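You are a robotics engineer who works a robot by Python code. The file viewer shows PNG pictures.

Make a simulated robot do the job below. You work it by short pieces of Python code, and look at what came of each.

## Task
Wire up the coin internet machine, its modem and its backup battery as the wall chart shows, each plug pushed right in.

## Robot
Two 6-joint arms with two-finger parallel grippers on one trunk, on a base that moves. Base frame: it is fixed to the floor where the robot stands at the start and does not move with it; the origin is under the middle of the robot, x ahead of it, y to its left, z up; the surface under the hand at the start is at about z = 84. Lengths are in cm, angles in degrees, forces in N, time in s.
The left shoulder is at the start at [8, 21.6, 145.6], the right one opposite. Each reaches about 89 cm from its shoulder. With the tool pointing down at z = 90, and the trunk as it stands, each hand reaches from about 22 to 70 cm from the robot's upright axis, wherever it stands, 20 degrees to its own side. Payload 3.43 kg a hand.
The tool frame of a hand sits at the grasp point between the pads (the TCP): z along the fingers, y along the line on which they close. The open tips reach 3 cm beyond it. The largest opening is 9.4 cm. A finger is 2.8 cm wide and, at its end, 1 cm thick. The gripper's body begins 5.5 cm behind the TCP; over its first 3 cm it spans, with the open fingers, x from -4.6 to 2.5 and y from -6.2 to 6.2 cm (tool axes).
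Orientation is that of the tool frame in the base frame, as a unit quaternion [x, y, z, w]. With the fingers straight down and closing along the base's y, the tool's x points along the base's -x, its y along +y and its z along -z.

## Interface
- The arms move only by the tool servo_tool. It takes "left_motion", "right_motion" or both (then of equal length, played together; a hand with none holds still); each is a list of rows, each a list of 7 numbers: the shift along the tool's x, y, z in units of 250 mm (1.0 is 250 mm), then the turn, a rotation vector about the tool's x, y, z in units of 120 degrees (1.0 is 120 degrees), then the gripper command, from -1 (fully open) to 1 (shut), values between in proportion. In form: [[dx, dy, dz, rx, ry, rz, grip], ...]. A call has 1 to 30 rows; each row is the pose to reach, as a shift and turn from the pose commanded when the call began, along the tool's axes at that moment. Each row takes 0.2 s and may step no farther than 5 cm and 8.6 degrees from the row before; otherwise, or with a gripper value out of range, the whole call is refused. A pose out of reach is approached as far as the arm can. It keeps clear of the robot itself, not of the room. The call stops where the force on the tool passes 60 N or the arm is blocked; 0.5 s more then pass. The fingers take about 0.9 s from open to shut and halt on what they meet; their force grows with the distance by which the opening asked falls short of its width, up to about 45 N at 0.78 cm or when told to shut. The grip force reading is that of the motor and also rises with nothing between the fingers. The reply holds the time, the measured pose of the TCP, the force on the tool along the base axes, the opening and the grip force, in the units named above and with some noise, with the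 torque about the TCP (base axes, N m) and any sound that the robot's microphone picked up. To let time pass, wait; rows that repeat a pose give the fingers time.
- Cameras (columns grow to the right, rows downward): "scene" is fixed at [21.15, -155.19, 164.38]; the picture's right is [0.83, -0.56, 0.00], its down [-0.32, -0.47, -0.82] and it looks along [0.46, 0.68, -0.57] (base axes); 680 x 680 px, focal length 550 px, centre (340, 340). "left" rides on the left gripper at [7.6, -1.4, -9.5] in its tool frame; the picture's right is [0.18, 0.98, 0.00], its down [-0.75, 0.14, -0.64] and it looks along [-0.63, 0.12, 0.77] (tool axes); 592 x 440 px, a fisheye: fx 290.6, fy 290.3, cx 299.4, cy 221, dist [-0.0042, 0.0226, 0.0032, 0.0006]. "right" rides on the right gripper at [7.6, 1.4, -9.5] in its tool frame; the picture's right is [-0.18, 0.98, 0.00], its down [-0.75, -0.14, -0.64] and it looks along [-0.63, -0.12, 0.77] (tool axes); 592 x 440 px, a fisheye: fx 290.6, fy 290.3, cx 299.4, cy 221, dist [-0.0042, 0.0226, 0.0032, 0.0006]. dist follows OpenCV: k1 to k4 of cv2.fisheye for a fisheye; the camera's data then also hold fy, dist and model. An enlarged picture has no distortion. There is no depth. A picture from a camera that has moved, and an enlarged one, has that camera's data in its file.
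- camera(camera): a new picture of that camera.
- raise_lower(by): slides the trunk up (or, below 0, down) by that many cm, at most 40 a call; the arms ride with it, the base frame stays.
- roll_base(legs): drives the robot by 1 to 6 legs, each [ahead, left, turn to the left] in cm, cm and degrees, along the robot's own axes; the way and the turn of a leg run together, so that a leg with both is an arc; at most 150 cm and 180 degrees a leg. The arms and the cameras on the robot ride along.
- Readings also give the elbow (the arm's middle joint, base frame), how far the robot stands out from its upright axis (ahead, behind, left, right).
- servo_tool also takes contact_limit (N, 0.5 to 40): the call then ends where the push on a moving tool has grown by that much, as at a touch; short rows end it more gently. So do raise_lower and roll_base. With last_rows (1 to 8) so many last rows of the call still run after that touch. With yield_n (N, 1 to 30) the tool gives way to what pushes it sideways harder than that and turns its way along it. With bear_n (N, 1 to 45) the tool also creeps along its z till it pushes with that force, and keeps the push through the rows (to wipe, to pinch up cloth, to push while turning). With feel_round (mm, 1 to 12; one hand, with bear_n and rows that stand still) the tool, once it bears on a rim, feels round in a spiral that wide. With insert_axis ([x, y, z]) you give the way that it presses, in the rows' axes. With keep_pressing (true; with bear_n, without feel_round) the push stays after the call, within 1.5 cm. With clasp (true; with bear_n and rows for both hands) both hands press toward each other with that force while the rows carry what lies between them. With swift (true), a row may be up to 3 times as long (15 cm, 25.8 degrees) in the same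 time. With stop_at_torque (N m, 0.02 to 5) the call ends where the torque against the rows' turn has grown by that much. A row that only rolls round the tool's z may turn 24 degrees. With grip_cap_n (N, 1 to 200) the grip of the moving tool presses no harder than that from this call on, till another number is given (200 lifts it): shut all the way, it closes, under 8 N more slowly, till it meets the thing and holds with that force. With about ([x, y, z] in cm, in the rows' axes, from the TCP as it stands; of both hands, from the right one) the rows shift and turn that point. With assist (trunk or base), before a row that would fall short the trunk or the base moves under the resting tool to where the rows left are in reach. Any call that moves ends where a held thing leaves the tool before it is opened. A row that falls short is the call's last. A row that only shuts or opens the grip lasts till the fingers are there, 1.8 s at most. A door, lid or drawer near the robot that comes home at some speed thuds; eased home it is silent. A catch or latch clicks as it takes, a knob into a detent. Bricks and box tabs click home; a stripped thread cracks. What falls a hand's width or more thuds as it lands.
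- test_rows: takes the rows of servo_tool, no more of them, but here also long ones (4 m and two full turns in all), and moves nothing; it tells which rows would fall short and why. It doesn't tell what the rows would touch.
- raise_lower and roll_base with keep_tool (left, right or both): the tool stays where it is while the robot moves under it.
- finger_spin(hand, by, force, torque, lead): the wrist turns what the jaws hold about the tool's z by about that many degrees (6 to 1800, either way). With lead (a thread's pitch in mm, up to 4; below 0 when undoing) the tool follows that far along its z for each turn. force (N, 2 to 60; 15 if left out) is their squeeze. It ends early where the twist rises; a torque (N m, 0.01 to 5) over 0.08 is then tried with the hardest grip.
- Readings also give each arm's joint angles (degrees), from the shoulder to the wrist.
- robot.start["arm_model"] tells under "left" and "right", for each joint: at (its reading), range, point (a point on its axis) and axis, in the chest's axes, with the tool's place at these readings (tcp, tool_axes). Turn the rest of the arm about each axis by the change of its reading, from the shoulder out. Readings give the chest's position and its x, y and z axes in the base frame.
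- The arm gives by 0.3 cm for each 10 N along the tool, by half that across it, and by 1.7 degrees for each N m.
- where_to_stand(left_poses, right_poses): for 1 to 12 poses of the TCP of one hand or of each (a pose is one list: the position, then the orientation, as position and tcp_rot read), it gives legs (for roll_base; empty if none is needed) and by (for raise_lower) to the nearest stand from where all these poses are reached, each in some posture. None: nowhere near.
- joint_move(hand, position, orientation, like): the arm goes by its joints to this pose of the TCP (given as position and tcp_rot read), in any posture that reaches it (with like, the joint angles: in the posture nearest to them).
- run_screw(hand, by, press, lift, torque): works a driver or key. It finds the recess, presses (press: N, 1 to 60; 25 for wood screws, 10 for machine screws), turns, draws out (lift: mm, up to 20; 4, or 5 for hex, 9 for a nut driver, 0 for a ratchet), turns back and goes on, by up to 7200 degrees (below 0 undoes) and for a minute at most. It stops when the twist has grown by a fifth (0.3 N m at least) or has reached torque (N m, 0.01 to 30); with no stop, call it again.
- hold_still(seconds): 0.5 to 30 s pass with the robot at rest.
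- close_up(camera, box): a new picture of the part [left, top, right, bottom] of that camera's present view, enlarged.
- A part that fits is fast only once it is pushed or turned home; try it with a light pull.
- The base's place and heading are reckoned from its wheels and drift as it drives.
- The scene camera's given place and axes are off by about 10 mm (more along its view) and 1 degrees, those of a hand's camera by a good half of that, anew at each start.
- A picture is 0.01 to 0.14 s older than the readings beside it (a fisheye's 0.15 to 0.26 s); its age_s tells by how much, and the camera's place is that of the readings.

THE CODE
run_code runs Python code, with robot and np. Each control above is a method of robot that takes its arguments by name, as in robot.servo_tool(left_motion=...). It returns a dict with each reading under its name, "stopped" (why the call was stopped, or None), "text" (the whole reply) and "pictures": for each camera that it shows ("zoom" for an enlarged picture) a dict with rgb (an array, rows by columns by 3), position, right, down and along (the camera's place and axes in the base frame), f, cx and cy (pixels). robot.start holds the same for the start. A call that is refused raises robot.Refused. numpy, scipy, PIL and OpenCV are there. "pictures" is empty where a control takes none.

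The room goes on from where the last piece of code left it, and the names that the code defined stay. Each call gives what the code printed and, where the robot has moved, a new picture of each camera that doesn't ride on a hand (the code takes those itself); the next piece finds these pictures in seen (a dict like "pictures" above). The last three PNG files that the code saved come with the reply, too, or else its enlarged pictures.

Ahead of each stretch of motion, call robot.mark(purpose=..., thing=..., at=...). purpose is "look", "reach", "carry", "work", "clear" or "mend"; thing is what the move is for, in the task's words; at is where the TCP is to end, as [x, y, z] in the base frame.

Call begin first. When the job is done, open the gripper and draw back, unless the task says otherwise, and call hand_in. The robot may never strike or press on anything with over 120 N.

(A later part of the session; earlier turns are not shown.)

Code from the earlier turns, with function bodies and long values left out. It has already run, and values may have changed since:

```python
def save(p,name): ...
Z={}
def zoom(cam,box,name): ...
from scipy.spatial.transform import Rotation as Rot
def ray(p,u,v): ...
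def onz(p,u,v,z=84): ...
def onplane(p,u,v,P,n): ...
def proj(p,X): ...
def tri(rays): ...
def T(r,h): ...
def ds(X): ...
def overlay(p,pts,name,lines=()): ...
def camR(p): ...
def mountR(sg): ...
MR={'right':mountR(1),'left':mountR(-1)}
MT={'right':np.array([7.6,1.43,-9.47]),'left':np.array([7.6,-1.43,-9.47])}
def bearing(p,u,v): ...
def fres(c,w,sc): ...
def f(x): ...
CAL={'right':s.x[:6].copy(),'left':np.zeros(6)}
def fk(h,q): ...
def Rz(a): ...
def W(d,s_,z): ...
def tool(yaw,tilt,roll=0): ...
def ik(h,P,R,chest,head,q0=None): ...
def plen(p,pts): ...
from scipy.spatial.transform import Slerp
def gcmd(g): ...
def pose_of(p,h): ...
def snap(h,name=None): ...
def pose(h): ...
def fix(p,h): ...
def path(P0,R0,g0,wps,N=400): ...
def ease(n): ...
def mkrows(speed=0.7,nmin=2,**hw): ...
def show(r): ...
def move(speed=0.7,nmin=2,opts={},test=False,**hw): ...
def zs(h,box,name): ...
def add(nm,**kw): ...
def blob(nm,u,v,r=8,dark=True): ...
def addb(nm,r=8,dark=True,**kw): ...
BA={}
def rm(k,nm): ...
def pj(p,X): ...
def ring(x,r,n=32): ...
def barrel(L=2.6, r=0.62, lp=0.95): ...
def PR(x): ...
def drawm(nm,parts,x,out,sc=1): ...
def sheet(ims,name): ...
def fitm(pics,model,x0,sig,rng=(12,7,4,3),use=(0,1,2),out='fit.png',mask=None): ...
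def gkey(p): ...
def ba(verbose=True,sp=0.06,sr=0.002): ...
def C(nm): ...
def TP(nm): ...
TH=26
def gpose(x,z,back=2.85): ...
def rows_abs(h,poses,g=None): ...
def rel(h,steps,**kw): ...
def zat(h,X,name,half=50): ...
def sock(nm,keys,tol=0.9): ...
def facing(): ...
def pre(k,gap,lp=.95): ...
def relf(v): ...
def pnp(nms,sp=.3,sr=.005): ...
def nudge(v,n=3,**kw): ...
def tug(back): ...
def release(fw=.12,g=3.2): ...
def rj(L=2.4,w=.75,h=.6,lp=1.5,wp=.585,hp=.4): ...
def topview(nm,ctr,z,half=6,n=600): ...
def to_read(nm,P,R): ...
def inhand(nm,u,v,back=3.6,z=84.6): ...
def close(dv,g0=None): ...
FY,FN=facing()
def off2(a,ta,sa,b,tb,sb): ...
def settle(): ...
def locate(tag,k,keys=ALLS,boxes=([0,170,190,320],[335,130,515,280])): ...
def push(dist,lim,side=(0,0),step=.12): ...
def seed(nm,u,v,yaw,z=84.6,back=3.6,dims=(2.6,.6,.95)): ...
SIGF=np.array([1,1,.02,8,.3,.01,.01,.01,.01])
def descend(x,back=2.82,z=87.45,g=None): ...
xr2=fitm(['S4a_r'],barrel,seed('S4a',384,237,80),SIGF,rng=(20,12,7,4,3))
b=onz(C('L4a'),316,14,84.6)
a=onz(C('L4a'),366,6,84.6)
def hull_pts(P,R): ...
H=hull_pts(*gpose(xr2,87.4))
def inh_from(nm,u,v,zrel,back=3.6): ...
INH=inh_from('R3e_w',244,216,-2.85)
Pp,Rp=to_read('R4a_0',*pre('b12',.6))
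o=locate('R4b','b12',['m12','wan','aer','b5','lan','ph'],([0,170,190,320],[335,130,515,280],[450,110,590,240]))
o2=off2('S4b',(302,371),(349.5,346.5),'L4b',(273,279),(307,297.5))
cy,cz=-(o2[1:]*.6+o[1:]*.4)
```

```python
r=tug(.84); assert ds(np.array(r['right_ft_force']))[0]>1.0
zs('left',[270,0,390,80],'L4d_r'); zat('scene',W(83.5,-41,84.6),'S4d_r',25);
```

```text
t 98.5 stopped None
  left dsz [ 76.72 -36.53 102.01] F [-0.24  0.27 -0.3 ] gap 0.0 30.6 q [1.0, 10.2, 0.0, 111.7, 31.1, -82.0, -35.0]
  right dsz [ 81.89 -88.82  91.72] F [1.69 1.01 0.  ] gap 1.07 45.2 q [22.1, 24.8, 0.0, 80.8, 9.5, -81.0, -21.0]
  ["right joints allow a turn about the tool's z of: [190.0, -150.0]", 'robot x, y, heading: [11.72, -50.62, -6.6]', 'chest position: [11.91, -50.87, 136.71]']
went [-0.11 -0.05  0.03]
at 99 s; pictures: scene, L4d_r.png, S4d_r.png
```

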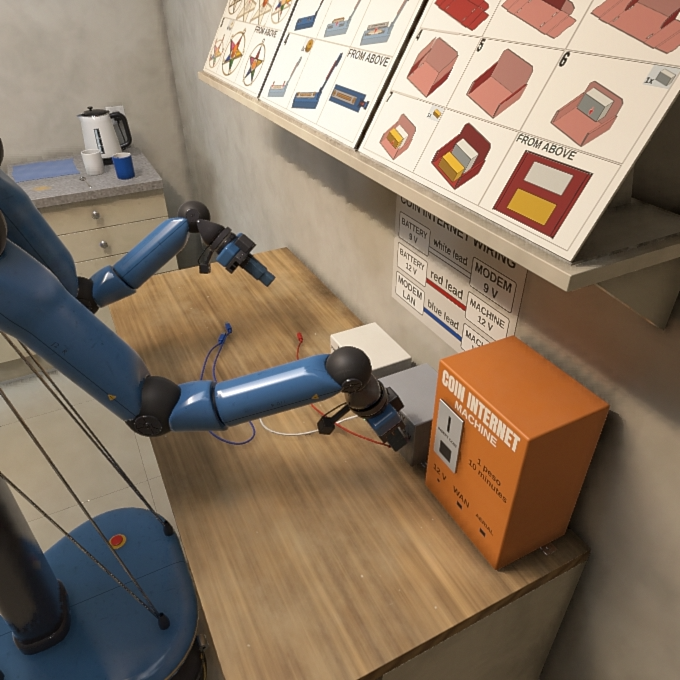

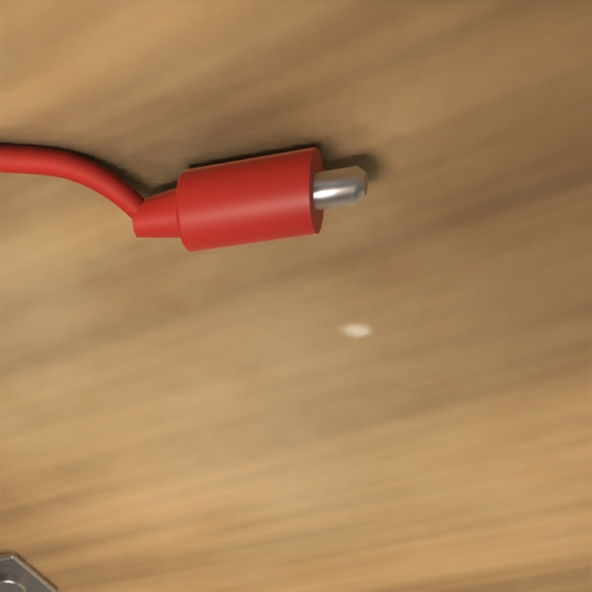

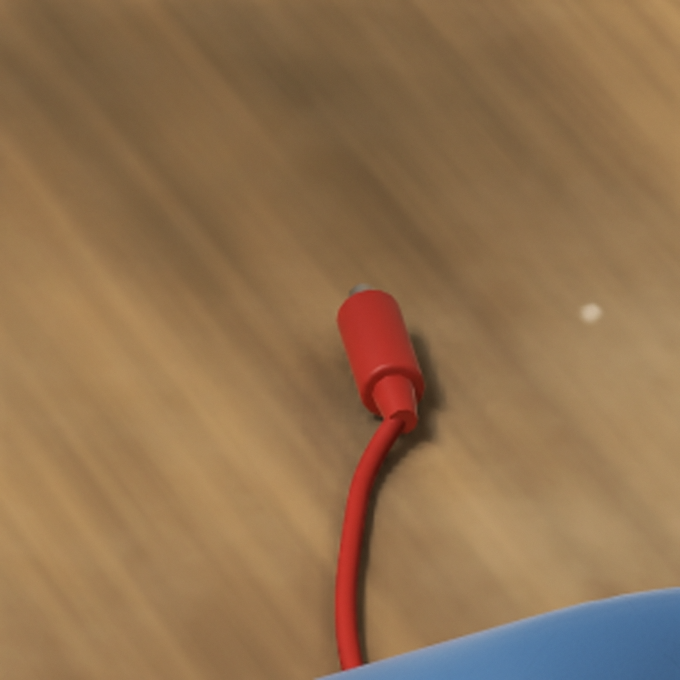

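```python
xr2=fitm(['S4d_r'],barrel,seed('S4d_r',402,420,70),SIGF,rng=(16,12,7,4,3))
H=hull_pts(*gpose(xr2,87.4)); print(H[H[:,2]<95].round(1).tolist())
Pg,Rg=to_read('R4b_0',*gpose(xr2,90.3,3.5))
robot.mark(purpose='clear',thing='red plug in battery 12 V',at=list(W(80,-88,97)))
r=release()
P0,R0=pose('right')
kw=dict(right=[(P0+W(-1.2,0,4),R0),(W(77,-74,100),tool(20,TH)),(W(80,-52,98),tool(60,TH)),(Pg,Rg)],left=[(W(68,-12,105),tool(-52,46)),(W(67,-10,105),tool(-53,45))])
move(test=True,**kw)
robot.mark(purpose='reach',thing='red lead second plug',at=list(gpose(xr2,87.4)[0]))
r=move(speed=.65,**kw); settle()
zs('right',[190,70,370,250],'R4e_w'); zat('scene',BA['X']['b12'],'S4e',35);
print(proj(C('R4e_w'),xr2[:3]-PR(xr2)@[3.6,0,0]))
```

```text
fit dsz [ 84.22 -40.31  84.6 ] ypr [69.66  0.02 -0.  ] dims [2.6  0.61 0.95] n 83 med 0.42 sd [0.02 0.04 0.02 0.44 0.28 0.01]
[[88.6, -44.9, 93.2], [78.3, -42.5, 93.2], [87.6, -48.8, 91.2], [77.3, -46.4, 91.2], [79.9, -54.5, 90.7], [79.1, -56.7, 91.8], [80.5, -53.6, 93.1], [79.7, -55.8, 94.2], [77.6, -53.5, 90.9], [76.7, -55.7, 92.0], [78.2, -52.6, 93.3], [77.3, -54.8, 94.4]]
t 99.5 stopped None
  left dsz [ 76.69 -36.55 102.02] F [ 0.52  0.67 -0.5 ] gap 0.0 31.5 q [1.0, 10.2, 0.0, 111.7, 31.1, -82.0, -35.0]
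  right dsz [ 81.91 -88.85  91.73] F [0.72 0.69 0.6 ] gap 3.17 0.1 q [22.1, 25.2, 0.0, 80.2, 9.5, -81.4, -20.9]
  ["right joints allow a turn about the tool's z of: [190.0, -150.0]", 'robot x, y, heading: [11.7, -50.62, -6.6]', 'chest position: [11.86, -50.87, 136.71]']
every row is in reach
t 103.8 stopped None
  left dsz [ 66.94 -10.05 104.9 ] F [0.17 0.22 0.6 ] gap 0.0 30.9 q [41.3, 17.3, 0.0, 110.0, 51.0, -114.0, -60.2]
  right dsz [ 83.48 -43.51  90.05] F [-0.09  0.69  0.  ] gap 3.17 0.1 q [-17.8, 40.6, 0.0, 50.6, 21.9, -77.8, -60.3]
  ["left joints allow a turn about the tool's z of: [110.0, -230.0]", "right joints allow a turn about the tool's z of: [230.0, -110.0]", 'robot x, y, heading: [11.71, -50.62, -6.6]', 'chest position: [11.87, -50.86, 136.71]']
[316.82 255.56]
at 104 s; pictures: scene, fit.png, R4e_w.png, S4e.png
```

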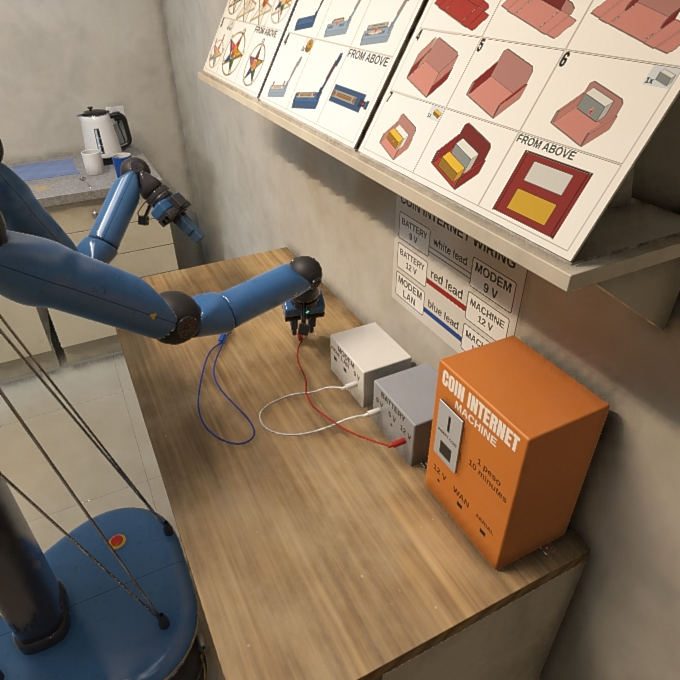

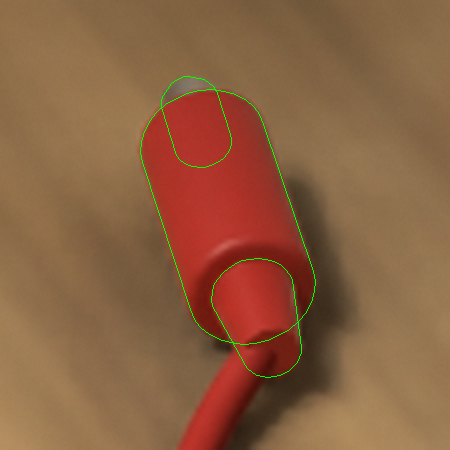

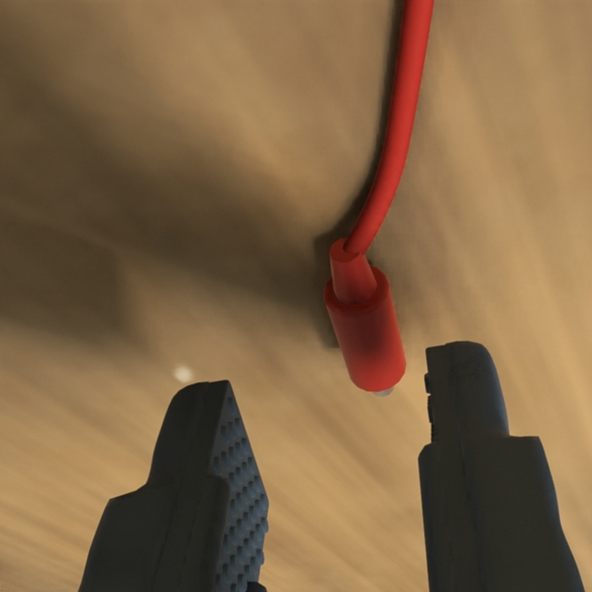

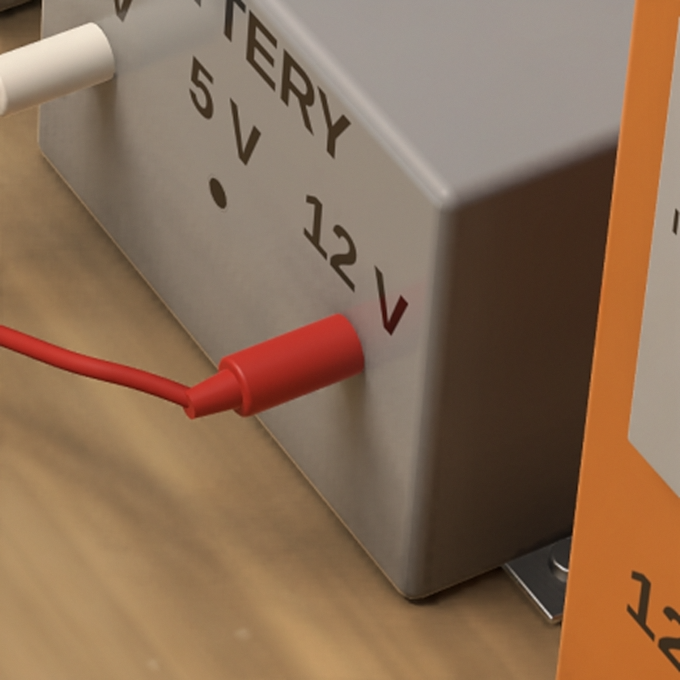

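```python
x=fitm(['R4e_w'],barrel,seed('R4e_w',347,251,70),SIGF); print('vs earlier',Rz(70).T@(x[:3]-xr2[:3])); xr3=x
r=descend(xr3,back=2.88)
zs('right',[235,130,355,250],'R4f_w'); print(ds(pose('right')[0]))
```

```text
fit dsz [ 83.74 -40.22  84.6 ] ypr [69.69 -0.05 -0.  ] dims [2.6  0.6  0.95] n 86 med 0.44 sd [0.02 0.04 0.02 0.43 0.29 0.01]
vs earlier [-0.02  0.49 -0.  ]
t 106.4 stopped None
  left dsz [ 66.95 -10.06 104.91] F [ 0.06  0.31 -0.2 ] gap 0.0 31.0 q [41.3, 17.3, 0.0, 110.0, 50.9, -114.0, -60.2]
  right dsz [ 82.99 -43.04  87.52] F [-0.36 -0.35  0.2 ] gap 3.17 0.2 q [-18.4, 40.6, 0.0, 46.1, 22.7, -73.2, -62.1]
  ["right joints allow a turn about the tool's z of: [230.0, -110.0]", 'robot x, y, heading: [11.71, -50.62, -6.6]', 'chest position: [11.87, -50.85, 136.71]']
[ 83.07 -42.77  87.53]
at 106 s; pictures: scene, fit.png, R4f_w.png
```

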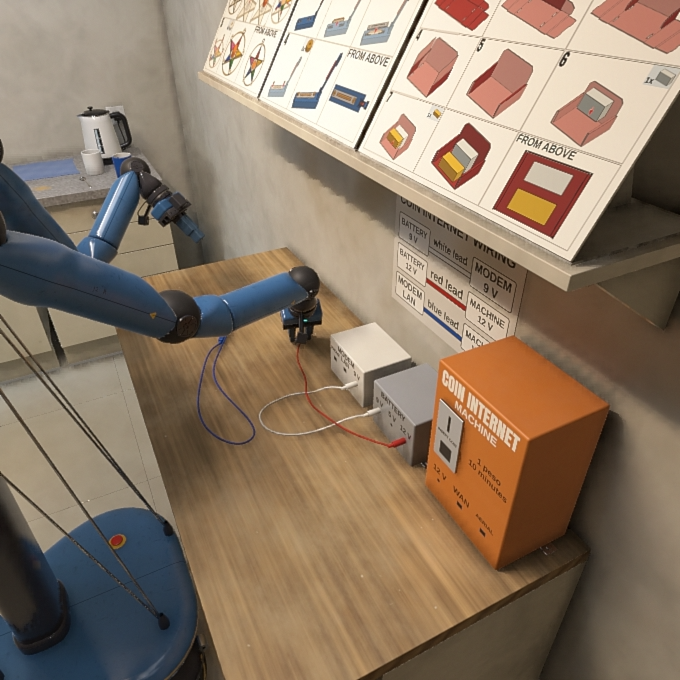

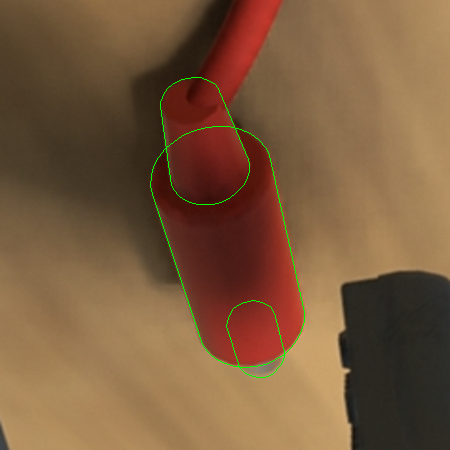

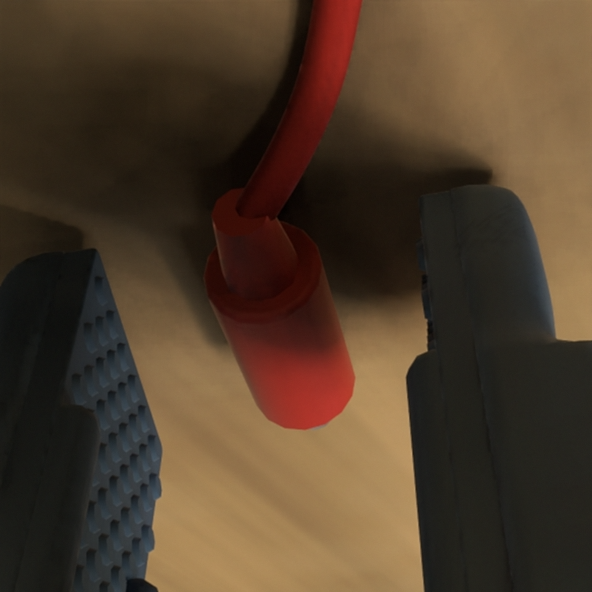

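```python
for a,b in (((420,378),('batt',501,545)),((322,394),('mach',255,135))):
    X,e=tri([ray(C('R2d_x'),*a),ray(C(b[0]),*b[1:])]); print('plate',relf(X-BA['X']['m12']),e)
r=close(np.array([0,0,-.06])); zs('right',[235,130,355,250],'R4g_w'); print(pose('right')[0][2])
INH=np.array([2.9,0,-2.85])
robot.mark(purpose='carry',thing='red lead plug to machine 12 V',at=list(pre('m12',0,0)[0]))
Pp,Rp=to_read('R4b_0',*pre('m12',.7)); P0,R0=pose('right')
kw=dict(right=[(P0+W(-1,0,4),R0),(W(76,-56,101),tool(40,TH)),(W(73,-80,103),tool(5,TH)),(W(76,-97,97),Rp),(Pp-FN*1.3+[0,0,.7],Rp),(Pp,Rp)]); move(test=True,**kw)
r=move(speed=.65,**kw); settle()
o=locate('R4h','m12',['wan','aer','b5'],([40,170,230,320],[335,130,515,280],[450,110,590,240]))
zs('right',[235,130,355,250],'R4h_w'); zat('scene',BA['X']['m12'],'S4h',26); zat('left',BA['X']['m12'],'L4h',14);
```

```text
plate [-0.34  1.82  5.97] [0.0, 0.0]
plate [-0.37 -4.2   6.  ] [0.04, 0.04]
t 108.6 stopped None
  left dsz [ 66.94 -10.05 104.91] F [ 0.17  0.22 -0.5 ] gap 0.0 31.2 q [41.3, 17.3, 0.0, 110.0, 50.9, -114.0, -60.2]
  right dsz [ 82.99 -43.12  87.52] F [-0.35  0.36  1.1 ] gap 1.06 44.6 q [-18.3, 40.7, 0.0, 45.8, 22.8, -73.2, -62.2]
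  ["right joints allow a turn about the tool's z of: [230.0, -110.0]", 'robot x, y, heading: [11.71, -50.62, -6.6]', 'chest position: [11.89, -50.83, 136.59]']
87.50604382176947
every row is in reach
t 113.9 stopped None
  left dsz [ 66.96 -10.04 104.9 ] F [-0.43  0.25 -0.4 ] gap 0.0 31.1 q [41.2, 17.3, 0.0, 110.0, 50.9, -114.0, -60.2]
  right dsz [ 80.3  -99.84  91.47] F [0.52 0.67 0.6 ] gap 1.06 45.0 q [33.6, 31.4, 0.0, 69.3, 14.2, -79.0, -32.8]
  ["right joints allow a turn about the tool's z of: [200.0, -140.0]", 'robot x, y, heading: [11.71, -50.62, -6.6]', 'chest position: [11.92, -50.82, 136.59]']
  R4h_0 wan off cm 0.43 [548.9 260.5]
  R4h_0 aer off cm 0.47 [377.7 285.4]
  R4h_2 b5 off cm 0.31 [238.1 369.7]
pose corr [-0.11 -0.36  0.14] [ 0.01 -0.01 -0.08] res 0.1 ['wan', 'aer', 'b5']
front rel socket [-1.87  0.06 -0.27] rot [ 0.36 -0.01 -0.  ]
at 115 s; pictures: scene, R4h_w.png, S4h.png, L4h.png
```

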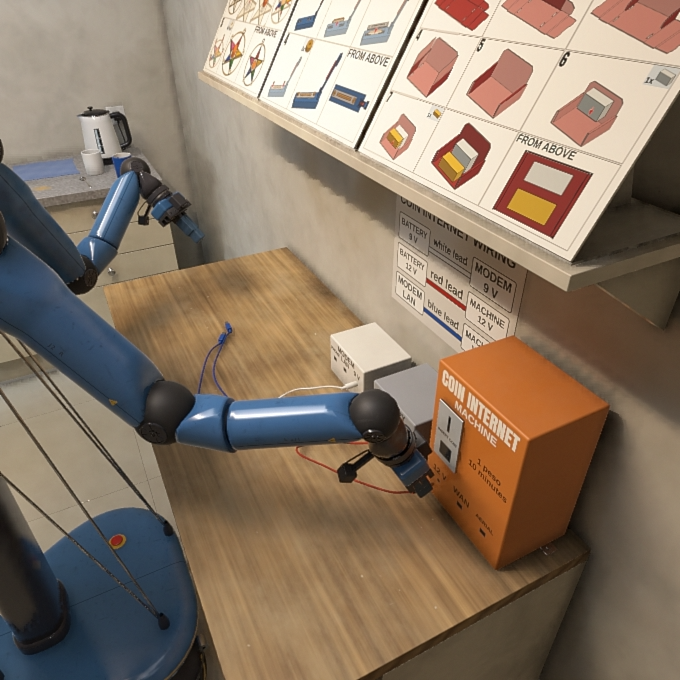

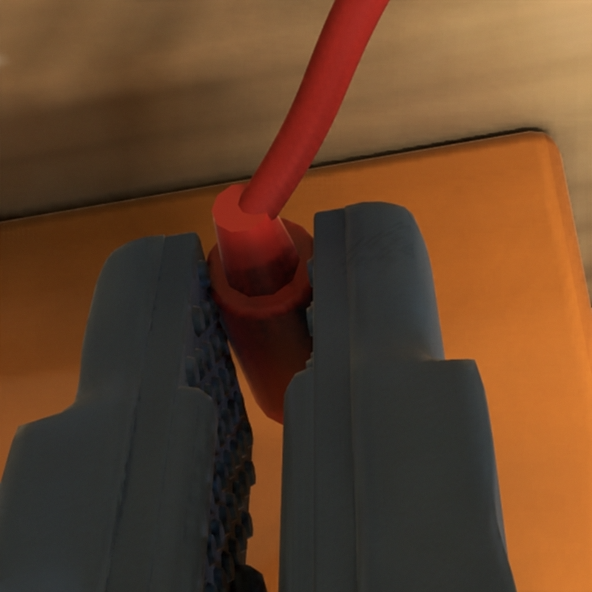

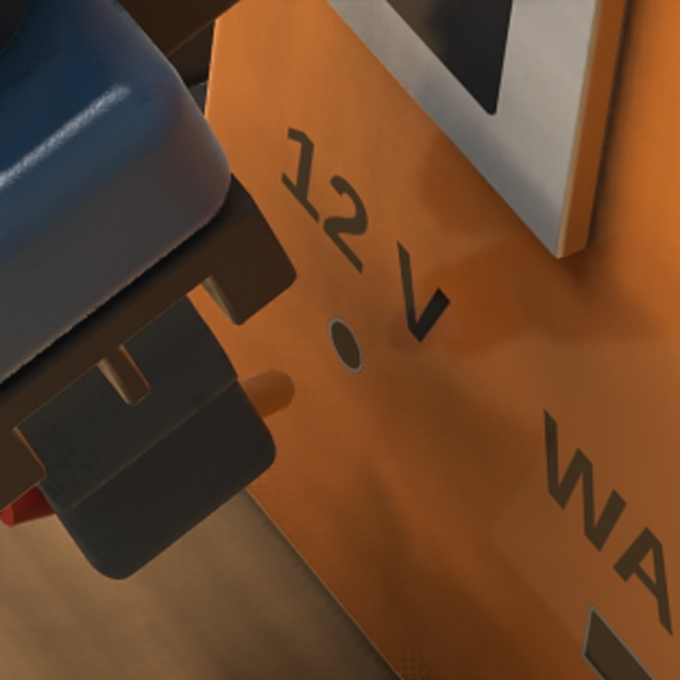

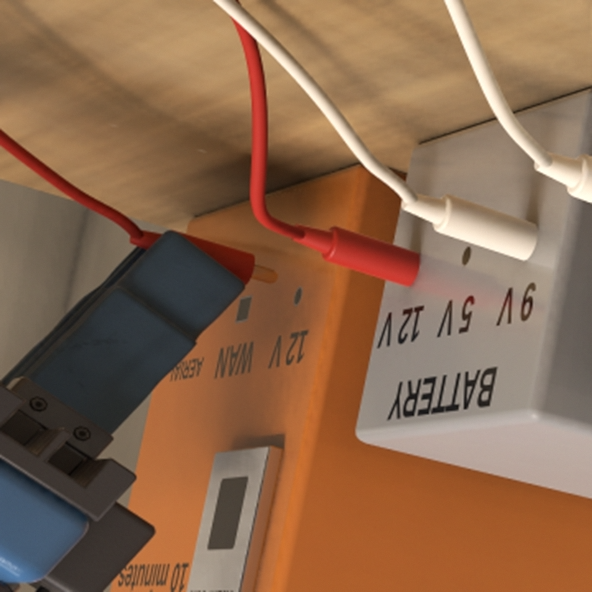

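```python
o2=off2('S4h',(273,391),(346,345),'L4h',(270,276.5),(297.5,296))
assert np.abs(o2[1:]-o[1:]).max()<.2
cy,cz=-(o2[1:]*.6+o[1:]*.4)
robot.mark(purpose='work',thing='red plug into machine 12 V',at=list(pre('m12',0,0)[0]))
r=push(1.78+.65,18,(cy,cz))
zs('right',[235,130,355,250],'R4i_w'); zat('scene',BA['X']['m12'],'S4i',26); zat('left',BA['X']['m12'],'L4i',14);
```

```text
tip rel socket [-1.04  0.1  -0.43] [0.11, 0.11] [0.15, 0.15]
t 118.9 stopped None
  left dsz [ 66.74 -10.04 105.  ] F [-0.17 -0.22 -0.1 ] gap 0.0 31.1 q [41.3, 17.2, 0.0, 110.0, 51.0, -114.0, -60.2]
  right dsz [ 82.08 -99.88  91.86] F [-11.95   2.97   1.2 ] gap 1.05 45.1 q [32.5, 35.4, 0.0, 63.1, 13.7, -77.6, -32.3]
  ["right joints allow a turn about the tool's z of: [200.0, -140.0]", 'robot x, y, heading: [11.7, -50.62, -6.6]', 'chest position: [11.52, -50.7, 136.7]', 'heard: snap']
went [ 1.88 -0.28  0.44] torque [0.1, 0.32, 0.12]
at 119 s; pictures: scene, R4i_w.png, S4i.png, L4i.png
```

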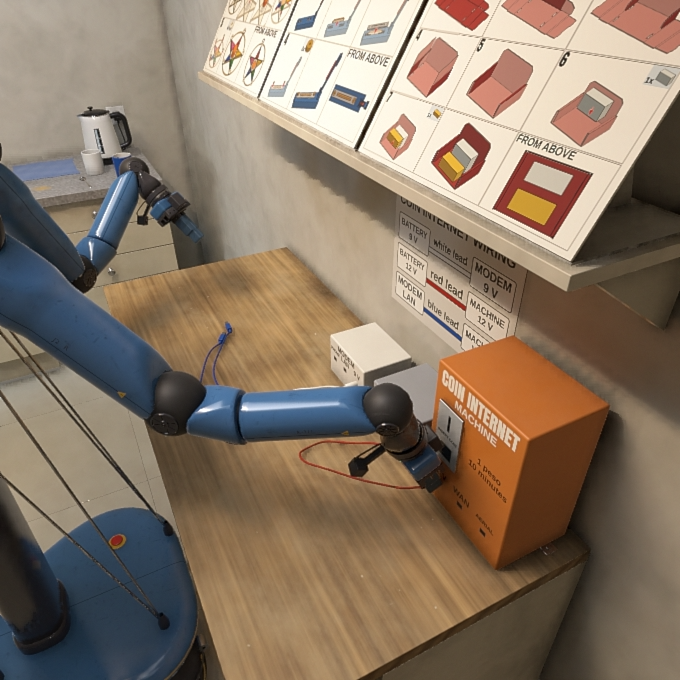

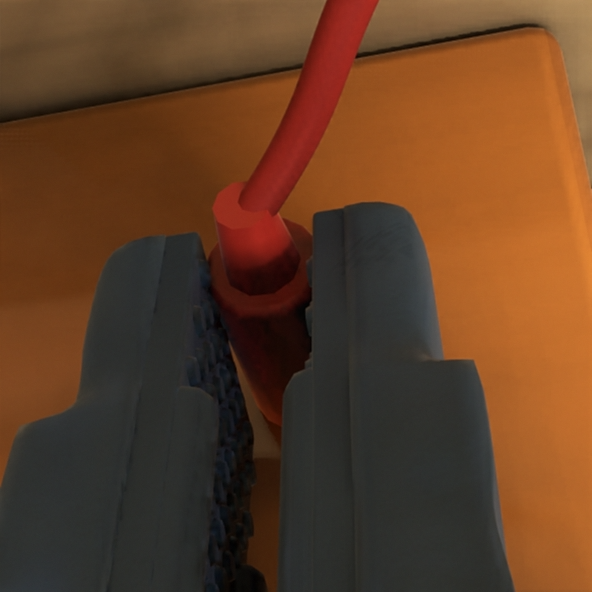

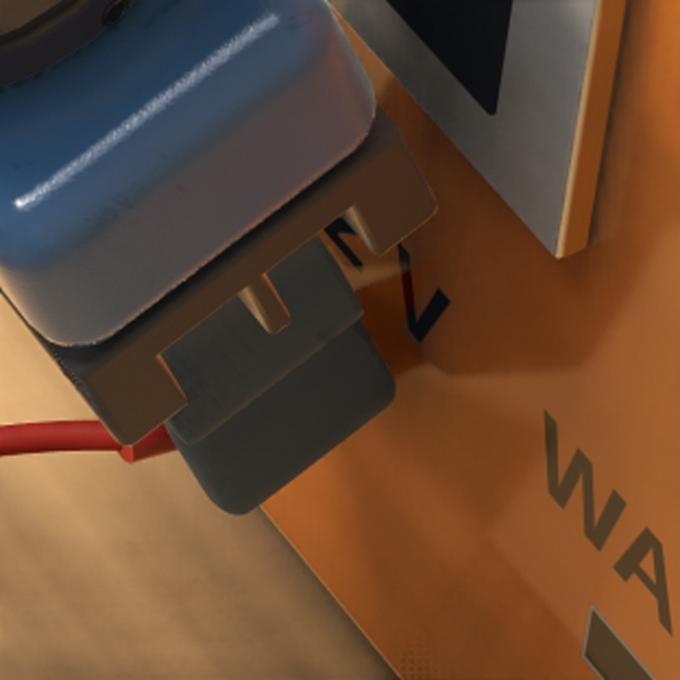

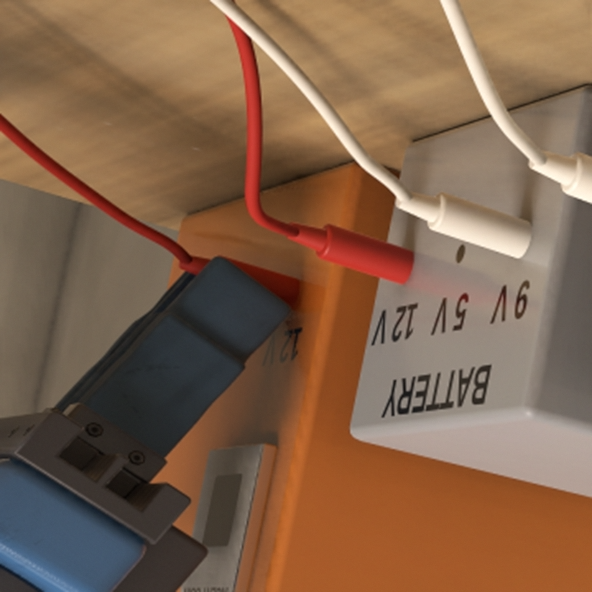

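```python
r=tug(.84)
zat('scene',W(68,-31,84.6),'S4j',22); zat('left',W(68,-31,84.6),'L4j',50); snap('left','L4jj');
```

```text
t 120.2 stopped None
  left dsz [ 66.98  -9.99 104.91] F [ 0.97 -0.49 -0.1 ] gap 0.0 31.0 q [41.3, 17.2, 0.0, 110.1, 51.0, -114.1, -60.2]
  right dsz [ 82.03 -99.87  91.82] F [ 3.65  2.26 -0.9 ] gap 1.06 45.0 q [32.8, 34.3, 0.0, 65.1, 14.1, -77.5, -32.5]
  ["right joints allow a turn about the tool's z of: [200.0, -140.0]", 'robot x, y, heading: [11.72, -50.62, -6.5]', 'chest position: [11.93, -50.82, 136.65]']
went [-0.16  0.05 -0.1 ]
at 120 s; pictures: scene, S4j.png, L4j.png, L4jj.png
```

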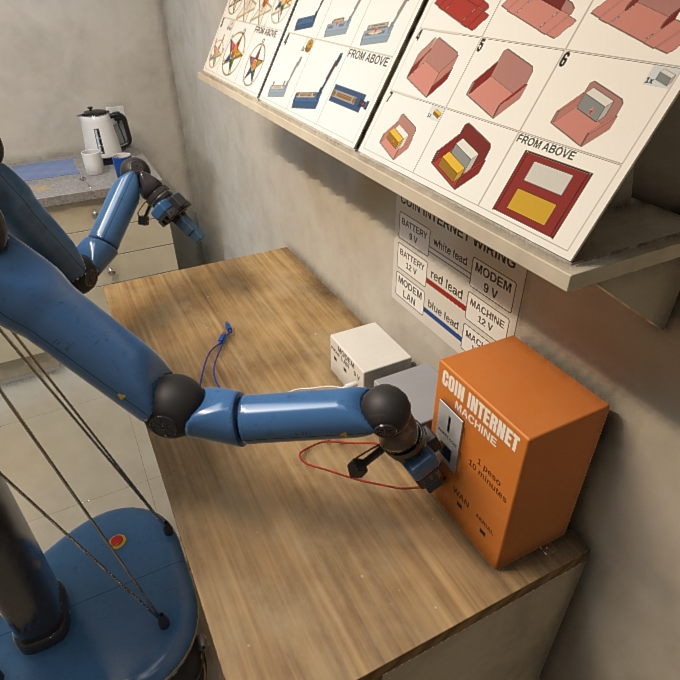

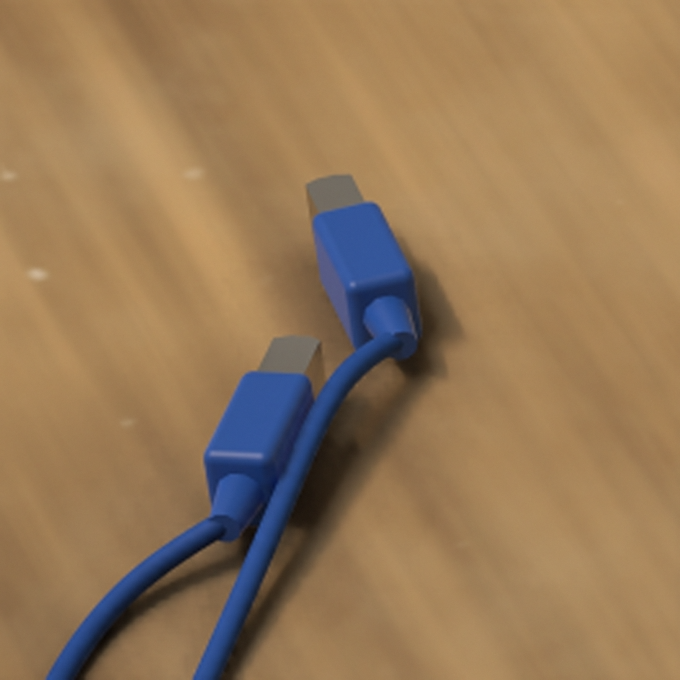

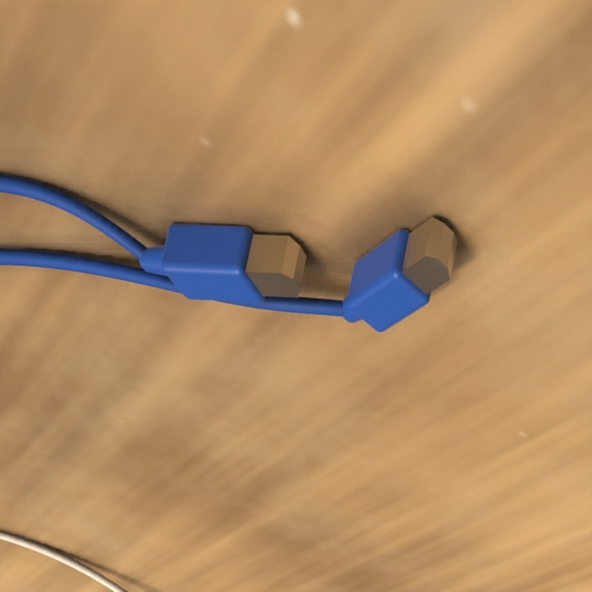

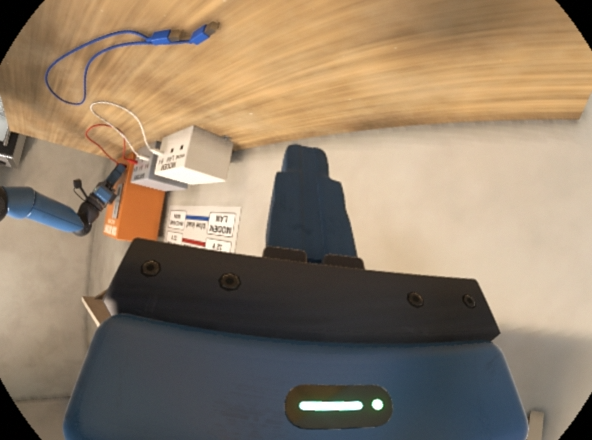

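```python
c=C('R2r_1')
for pts in ([(110,295),(171,286),(179,325),(118,333)],[(114,297),(168,289),(175,322),(121,330)]):
    print([relf(onplane(c,u,v,BA['X']['lan'],FN)-BA['X']['lan'])[1:] for u,v in pts])
c=C('R4h_0'); save(Z['R4h_0'],'a.png')
def rj(L=2.4,w=.7,h=.6,lp=1.5,wp=.585,hp=.4,cw=.25,ch=.05):
    def rbox(x0,x1,w,h,r):
        dirs=np.array([[np.cos(a)*np.cos(b),np.sin(a)*np.cos(b),np.sin(b)] for a in np.radians([0,45,90]) for b in np.radians([0,45,89])])
        return np.vstack([np.array([x-sx*r,sy*(w-r),sz*(h-r)])+r*dirs*[sx,sy,sz] for x,sx in ((x0,-1),(x1,1)) for sy in (-1,1) for sz in (-1,1)])
    def rect(x,w,h): return np.array([[x,a*w,b*h] for a in (-1,1) for b in (-1,1)])
    return [rbox(-L,0,w,h,.15),np.r_[rect(0,wp,hp),rect(lp-.3,wp,hp),rect(lp,wp-cw,hp-ch)],np.r_[ring(-L,.43),ring(-L-1.0,.3)]]
bb,e=tri([ray(C('white'),413,405),ray(C('R1c_b'),131,428),ray(C('lblue'),201,333)]); print(ds(bb),e)
SB=np.array([1,1,.3,10,.3,.3,.2,.2,.2,.2,.2,.2,.15,.15])
x0=np.r_[bb+Rz(80)@[3.4,0,0],80,0,0,2.4,.65,.65,1.5,.5,.5,.15,.15]
xo=fitm(['white','R1c_b','lblue','R1d_k'],rj,x0,SB,out='fit.png')
addb('L4j',12,False,E=(293,17),D=(468,105),H=(205,142)); pnp(['L4j'],sp=.3,sr=.002)
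bb,e=tri([ray(C('S4j'),403,344),ray(C('L4j'),349,311)]); print(ds(bb),e)
x0=np.r_[bb+Rz(80)@[3.4,0,0],80,0,0,2.4,.65,.65,1.5,.5,.5,.15,.15]
xb2=fitm(['S4j','L4j'],rj,x0,SB,out='fit2.png')
bb,e=tri([ray(C('S4j'),227,527),ray(C('L4j'),146,260)]); print(ds(bb),e)
x0=np.r_[bb+Rz(52)@[3.4,0,0],52,0,0,2.4,.65,.65,1.5,.5,.5,.15,.15]
xb1=fitm(['S4j','L4j'],rj,x0,SB,out='fit3.png')
```

```text
[array([-0.69, -0.51]), array([ 0.75, -0.51]), array([0.7 , 0.52]), array([-0.69,  0.52])]
[array([-0.61, -0.44]), array([ 0.66, -0.45]), array([0.63, 0.43]), array([-0.61,  0.45])]
[ 62.22 -26.38  84.83] [0.09, 0.02, 0.07]
fit dsz [ 62.33 -22.86  84.75] ypr [81.61  0.09 -0.01] dims [2.52 0.59 0.72 1.36 0.38 0.63 0.2  0.11] n 401 med 0.36 sd [0.01 0.03 0.02 0.24 0.27 0.29]
pose corr [ 0.36 -0.11  0.14] [ 0.03 -0.03 -0.06] res 0.8 ['D', 'E', 'H']
[ 68.82 -31.26  84.71] [0.02, 0.02]
fit dsz [ 68.99 -27.78  84.74] ypr [79.6   0.05 -0.  ] dims [2.51 0.59 0.72 1.43 0.4  0.59 0.17 0.13] n 185 med 0.39 sd [0.02 0.07 0.02 0.29 0.26 0.3 ]
[ 64.59 -35.11  84.71] [0.02, 0.02]
fit dsz [ 66.4  -32.26  84.7 ] ypr [49.87  0.02  0.01] dims [ 2.37  0.6   0.76  1.41  0.45  0.57  0.2  -0.03] n 200 med 0.49 sd [0.05 0.06 0.01 0.43 0.26 0.3 ]
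at 120 s; pictures: fit.png, fit2.png, fit3.png
```

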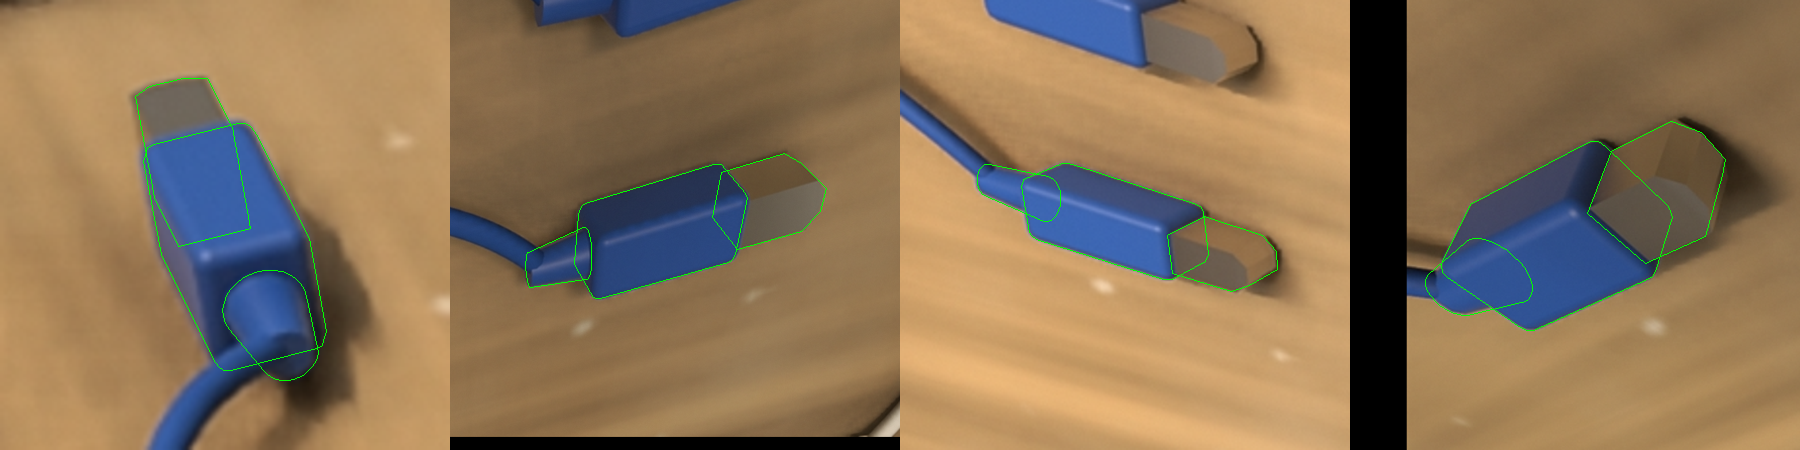

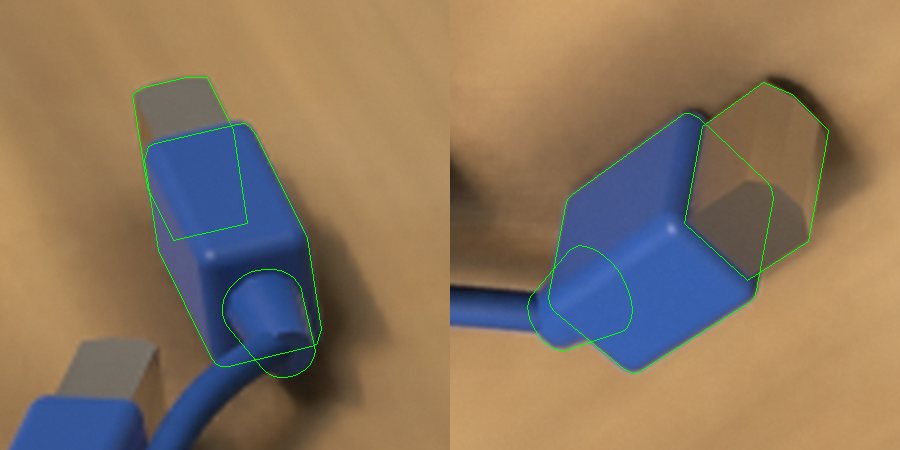

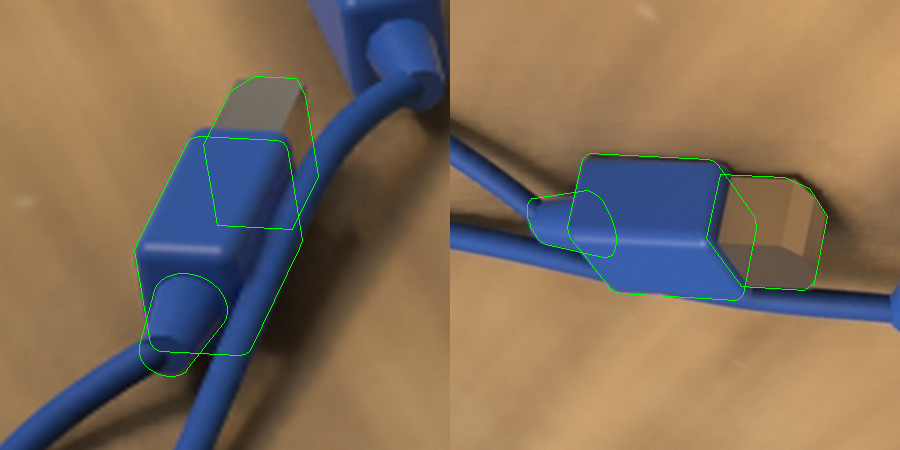

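```python
DB=(2.5,.6,.725,1.4,.4,.585,.2,.15); DF=(2.5,.725,.6,1.4,.585,.4,.15,.2); SBF=np.array([1,1,.02,8,.3,.3]+[.005]*8)
robot.mark(purpose='clear',thing='red plug in machine 12 V',at=list(W(79,-99,97)))
r=release(.15)
P0,R0=pose('right'); Pg,Rg=gpose(xb2,90.6,2.3); Pg=Pg+W(-.4,.1,0)-Rz(80)@[0,.5,0]
kw=dict(right=[(P0+W(-1.8,0,4),R0),(W(73,-84,100),tool(15,TH)),(W(69,-45,97),tool(68,TH)),(Pg,Rg)])
move(test=True,**kw)
robot.mark(purpose='reach',thing='blue lead plug',at=list(gpose(xb2,88.2,1.5)[0]))
r=move(speed=.7,**kw); settle()
zs('right',[190,50,370,230],'R4k_w'); zat('scene',BA['X']['m12']*.5+BA['X']['b12']*.5,'S4k',50); zat('left',xb2[:3],'L4k',40)
print(proj(C('R4k_w'),xb2[:3]-PR(xb2)@[3.5,0,0]))
```

```text
t 121.7 stopped None
  left dsz [ 66.89 -10.09 104.95] F [ 0.71  0.79 -0.3 ] gap 0.0 31.0 q [41.3, 17.2, 0.0, 110.0, 51.0, -114.0, -60.2]
  right dsz [ 81.99 -99.98  91.74] F [-0.36 -0.35  0.9 ] gap 3.16 0.1 q [32.7, 34.4, 0.0, 64.7, 14.1, -77.3, -32.5]
  ["right joints allow a turn about the tool's z of: [200.0, -140.0]", 'robot x, y, heading: [11.71, -50.62, -6.6]', 'chest position: [11.84, -50.88, 136.72]']
every row is in reach
t 127.7 stopped None
  left dsz [ 66.89 -10.06 104.94] F [ 0.99  0.12 -0.1 ] gap 0.0 30.1 q [41.3, 17.2, 0.0, 110.0, 51.0, -114.0, -60.2]
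  right dsz [ 69.18 -29.97  90.67] F [ 0.7   0.89 -0.2 ] gap 3.16 0.1 q [-36.1, 29.4, 0.0, 71.2, 19.5, -83.6, -48.7]
  ["right joints allow a turn about the tool's z of: [220.0, -120.0]", 'robot x, y, heading: [11.71, -50.62, -6.6]', 'chest position: [11.84, -50.84, 136.72]']
[316.51 260.67]
at 128 s; pictures: scene, R4k_w.png, S4k.png, L4k.png
```

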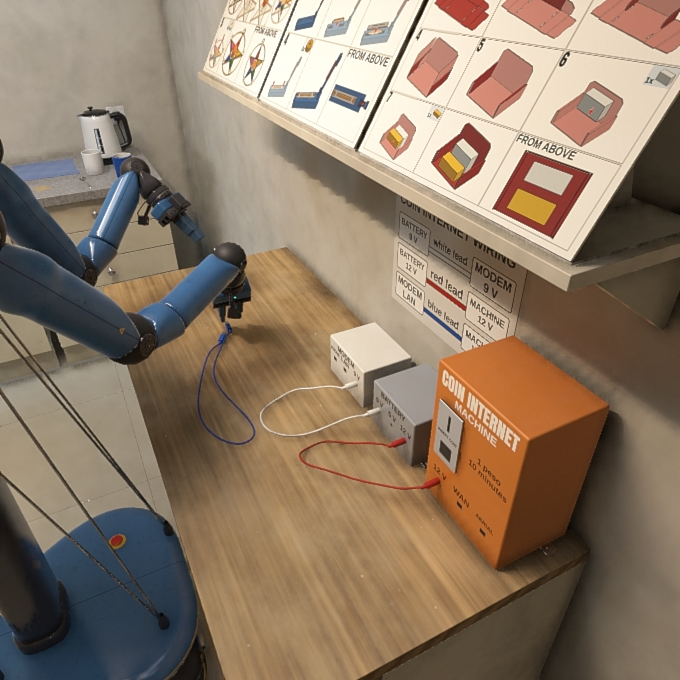

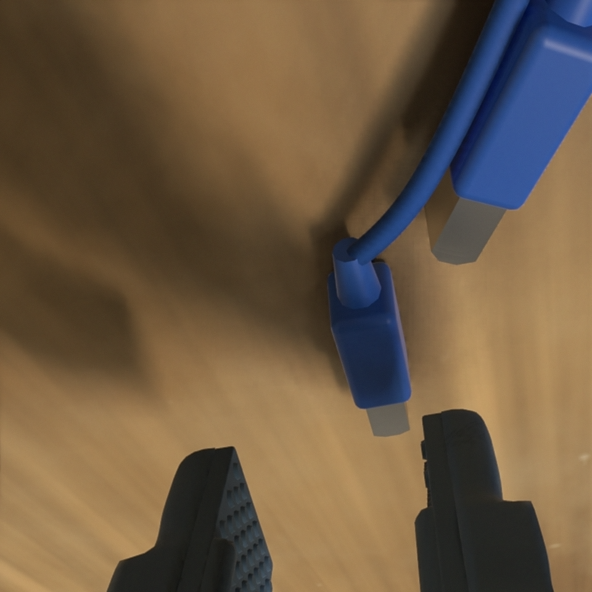

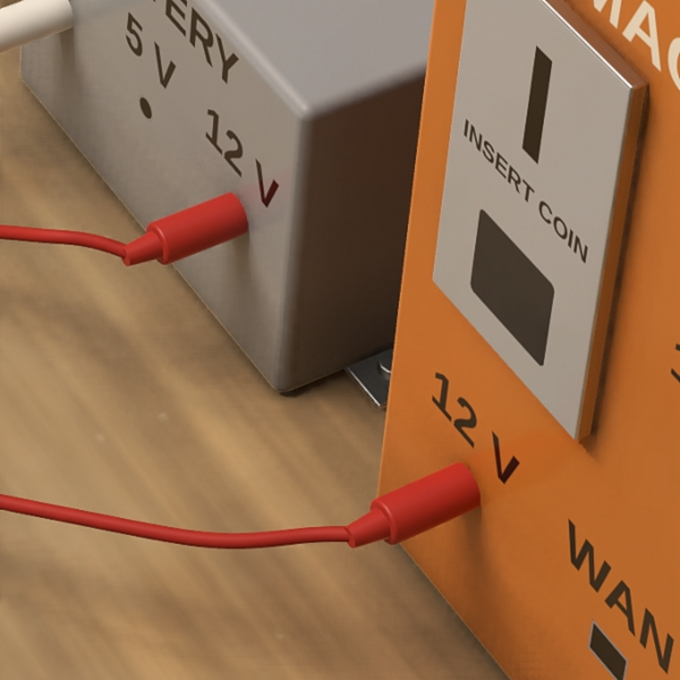

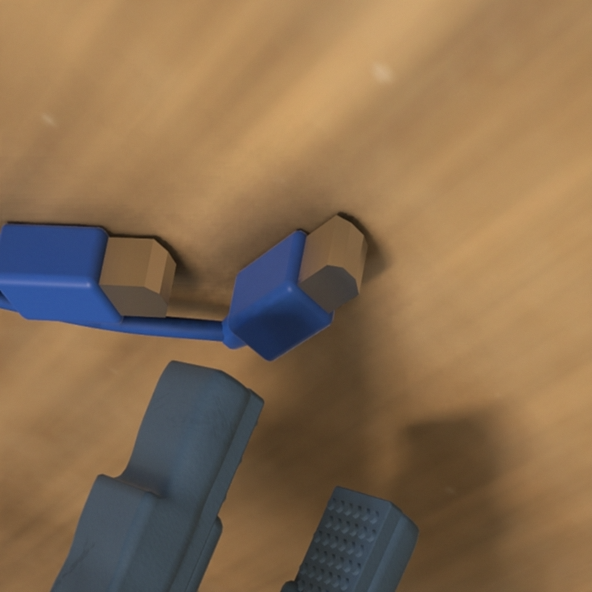

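```python
x=fitm(['R4k_w'],rj,seed('R4k_w',349,251,80,84.73,3.5,DB),SBF); print('vs earlier',Rz(80).T@(x[:3]-xb2[:3])); xt=x
assert abs(x[3]-79.6)<2
def tip_over(x,sg=-1,gap=3.16):
    P0,R0=pose('right'); Pb,Rg=gpose(x,87.34,1.46); Y=Rz(x[3])@[0,1,0]
    def at(u,h): return Pb+Y*sg*(gap/2-.6+u)+[0,0,h]
    Ps=at(-.38,.8); sl=Slerp([0,1],Rot.from_matrix([R0,Rg]))
    ps=[(P0+(Ps-P0)*[min(1,t*1.5),min(1,t*1.5),t],sl(min(1,t*1.5)).as_matrix()) for t in (.15,.35,.55,.75,.92,1)]
    ps+=[(at(u,h),Rg) for u,h in ((-.25,.85),(-.05,1.02),(.15,1.2),(.35,1.36),(.58,1.48),(.82,1.55),(1.06,1.58),(1.3,1.59),(1.48,1.58),(1.55,1.58))]
    r=robot.servo_tool(**rows_abs('right',ps),contact_limit=4); show(r); return r
robot.mark(purpose='work',thing='tip blue lead plug flat',at=list(gpose(xt,88.9,1.5)[0]+W(2.5,0,0)))
r=tip_over(xt); settle()
zs('right',[260,80,440,260],'R4l_w'); zat('scene',W(68,-31,84.6),'S4l',22); zat('left',xb2[:3],'L4l',40);
```

```text
fit dsz [ 68.42 -27.82  84.73] ypr [79.5   0.05 -0.02] dims [2.5  0.6  0.72 1.4  0.4  0.59 0.2  0.15] n 110 med 0.46 sd [0.01 0.03 0.02 0.37 0.28 0.29]
vs earlier [-0.07  0.57 -0.01]
t 131.7 stopped None
  left dsz [ 66.89 -10.06 104.94] F [ 0.32 -0.16  0.1 ] gap 0.0 30.9 q [41.3, 17.2, 0.0, 110.0, 51.0, -114.0, -60.2]
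  right dsz [ 70.84 -29.43  88.86] F [ 0.26  0.33 -0.7 ] gap 3.16 0.0 q [-35.4, 32.5, 0.0, 62.7, 20.4, -78.5, -51.8]
  ["right joints allow a turn about the tool's z of: [220.0, -120.0]", 'robot x, y, heading: [11.71, -50.62, -6.6]', 'chest position: [11.84, -50.84, 136.72]']
at 132 s; pictures: scene, R4l_w.png, S4l.png, L4l.png
```

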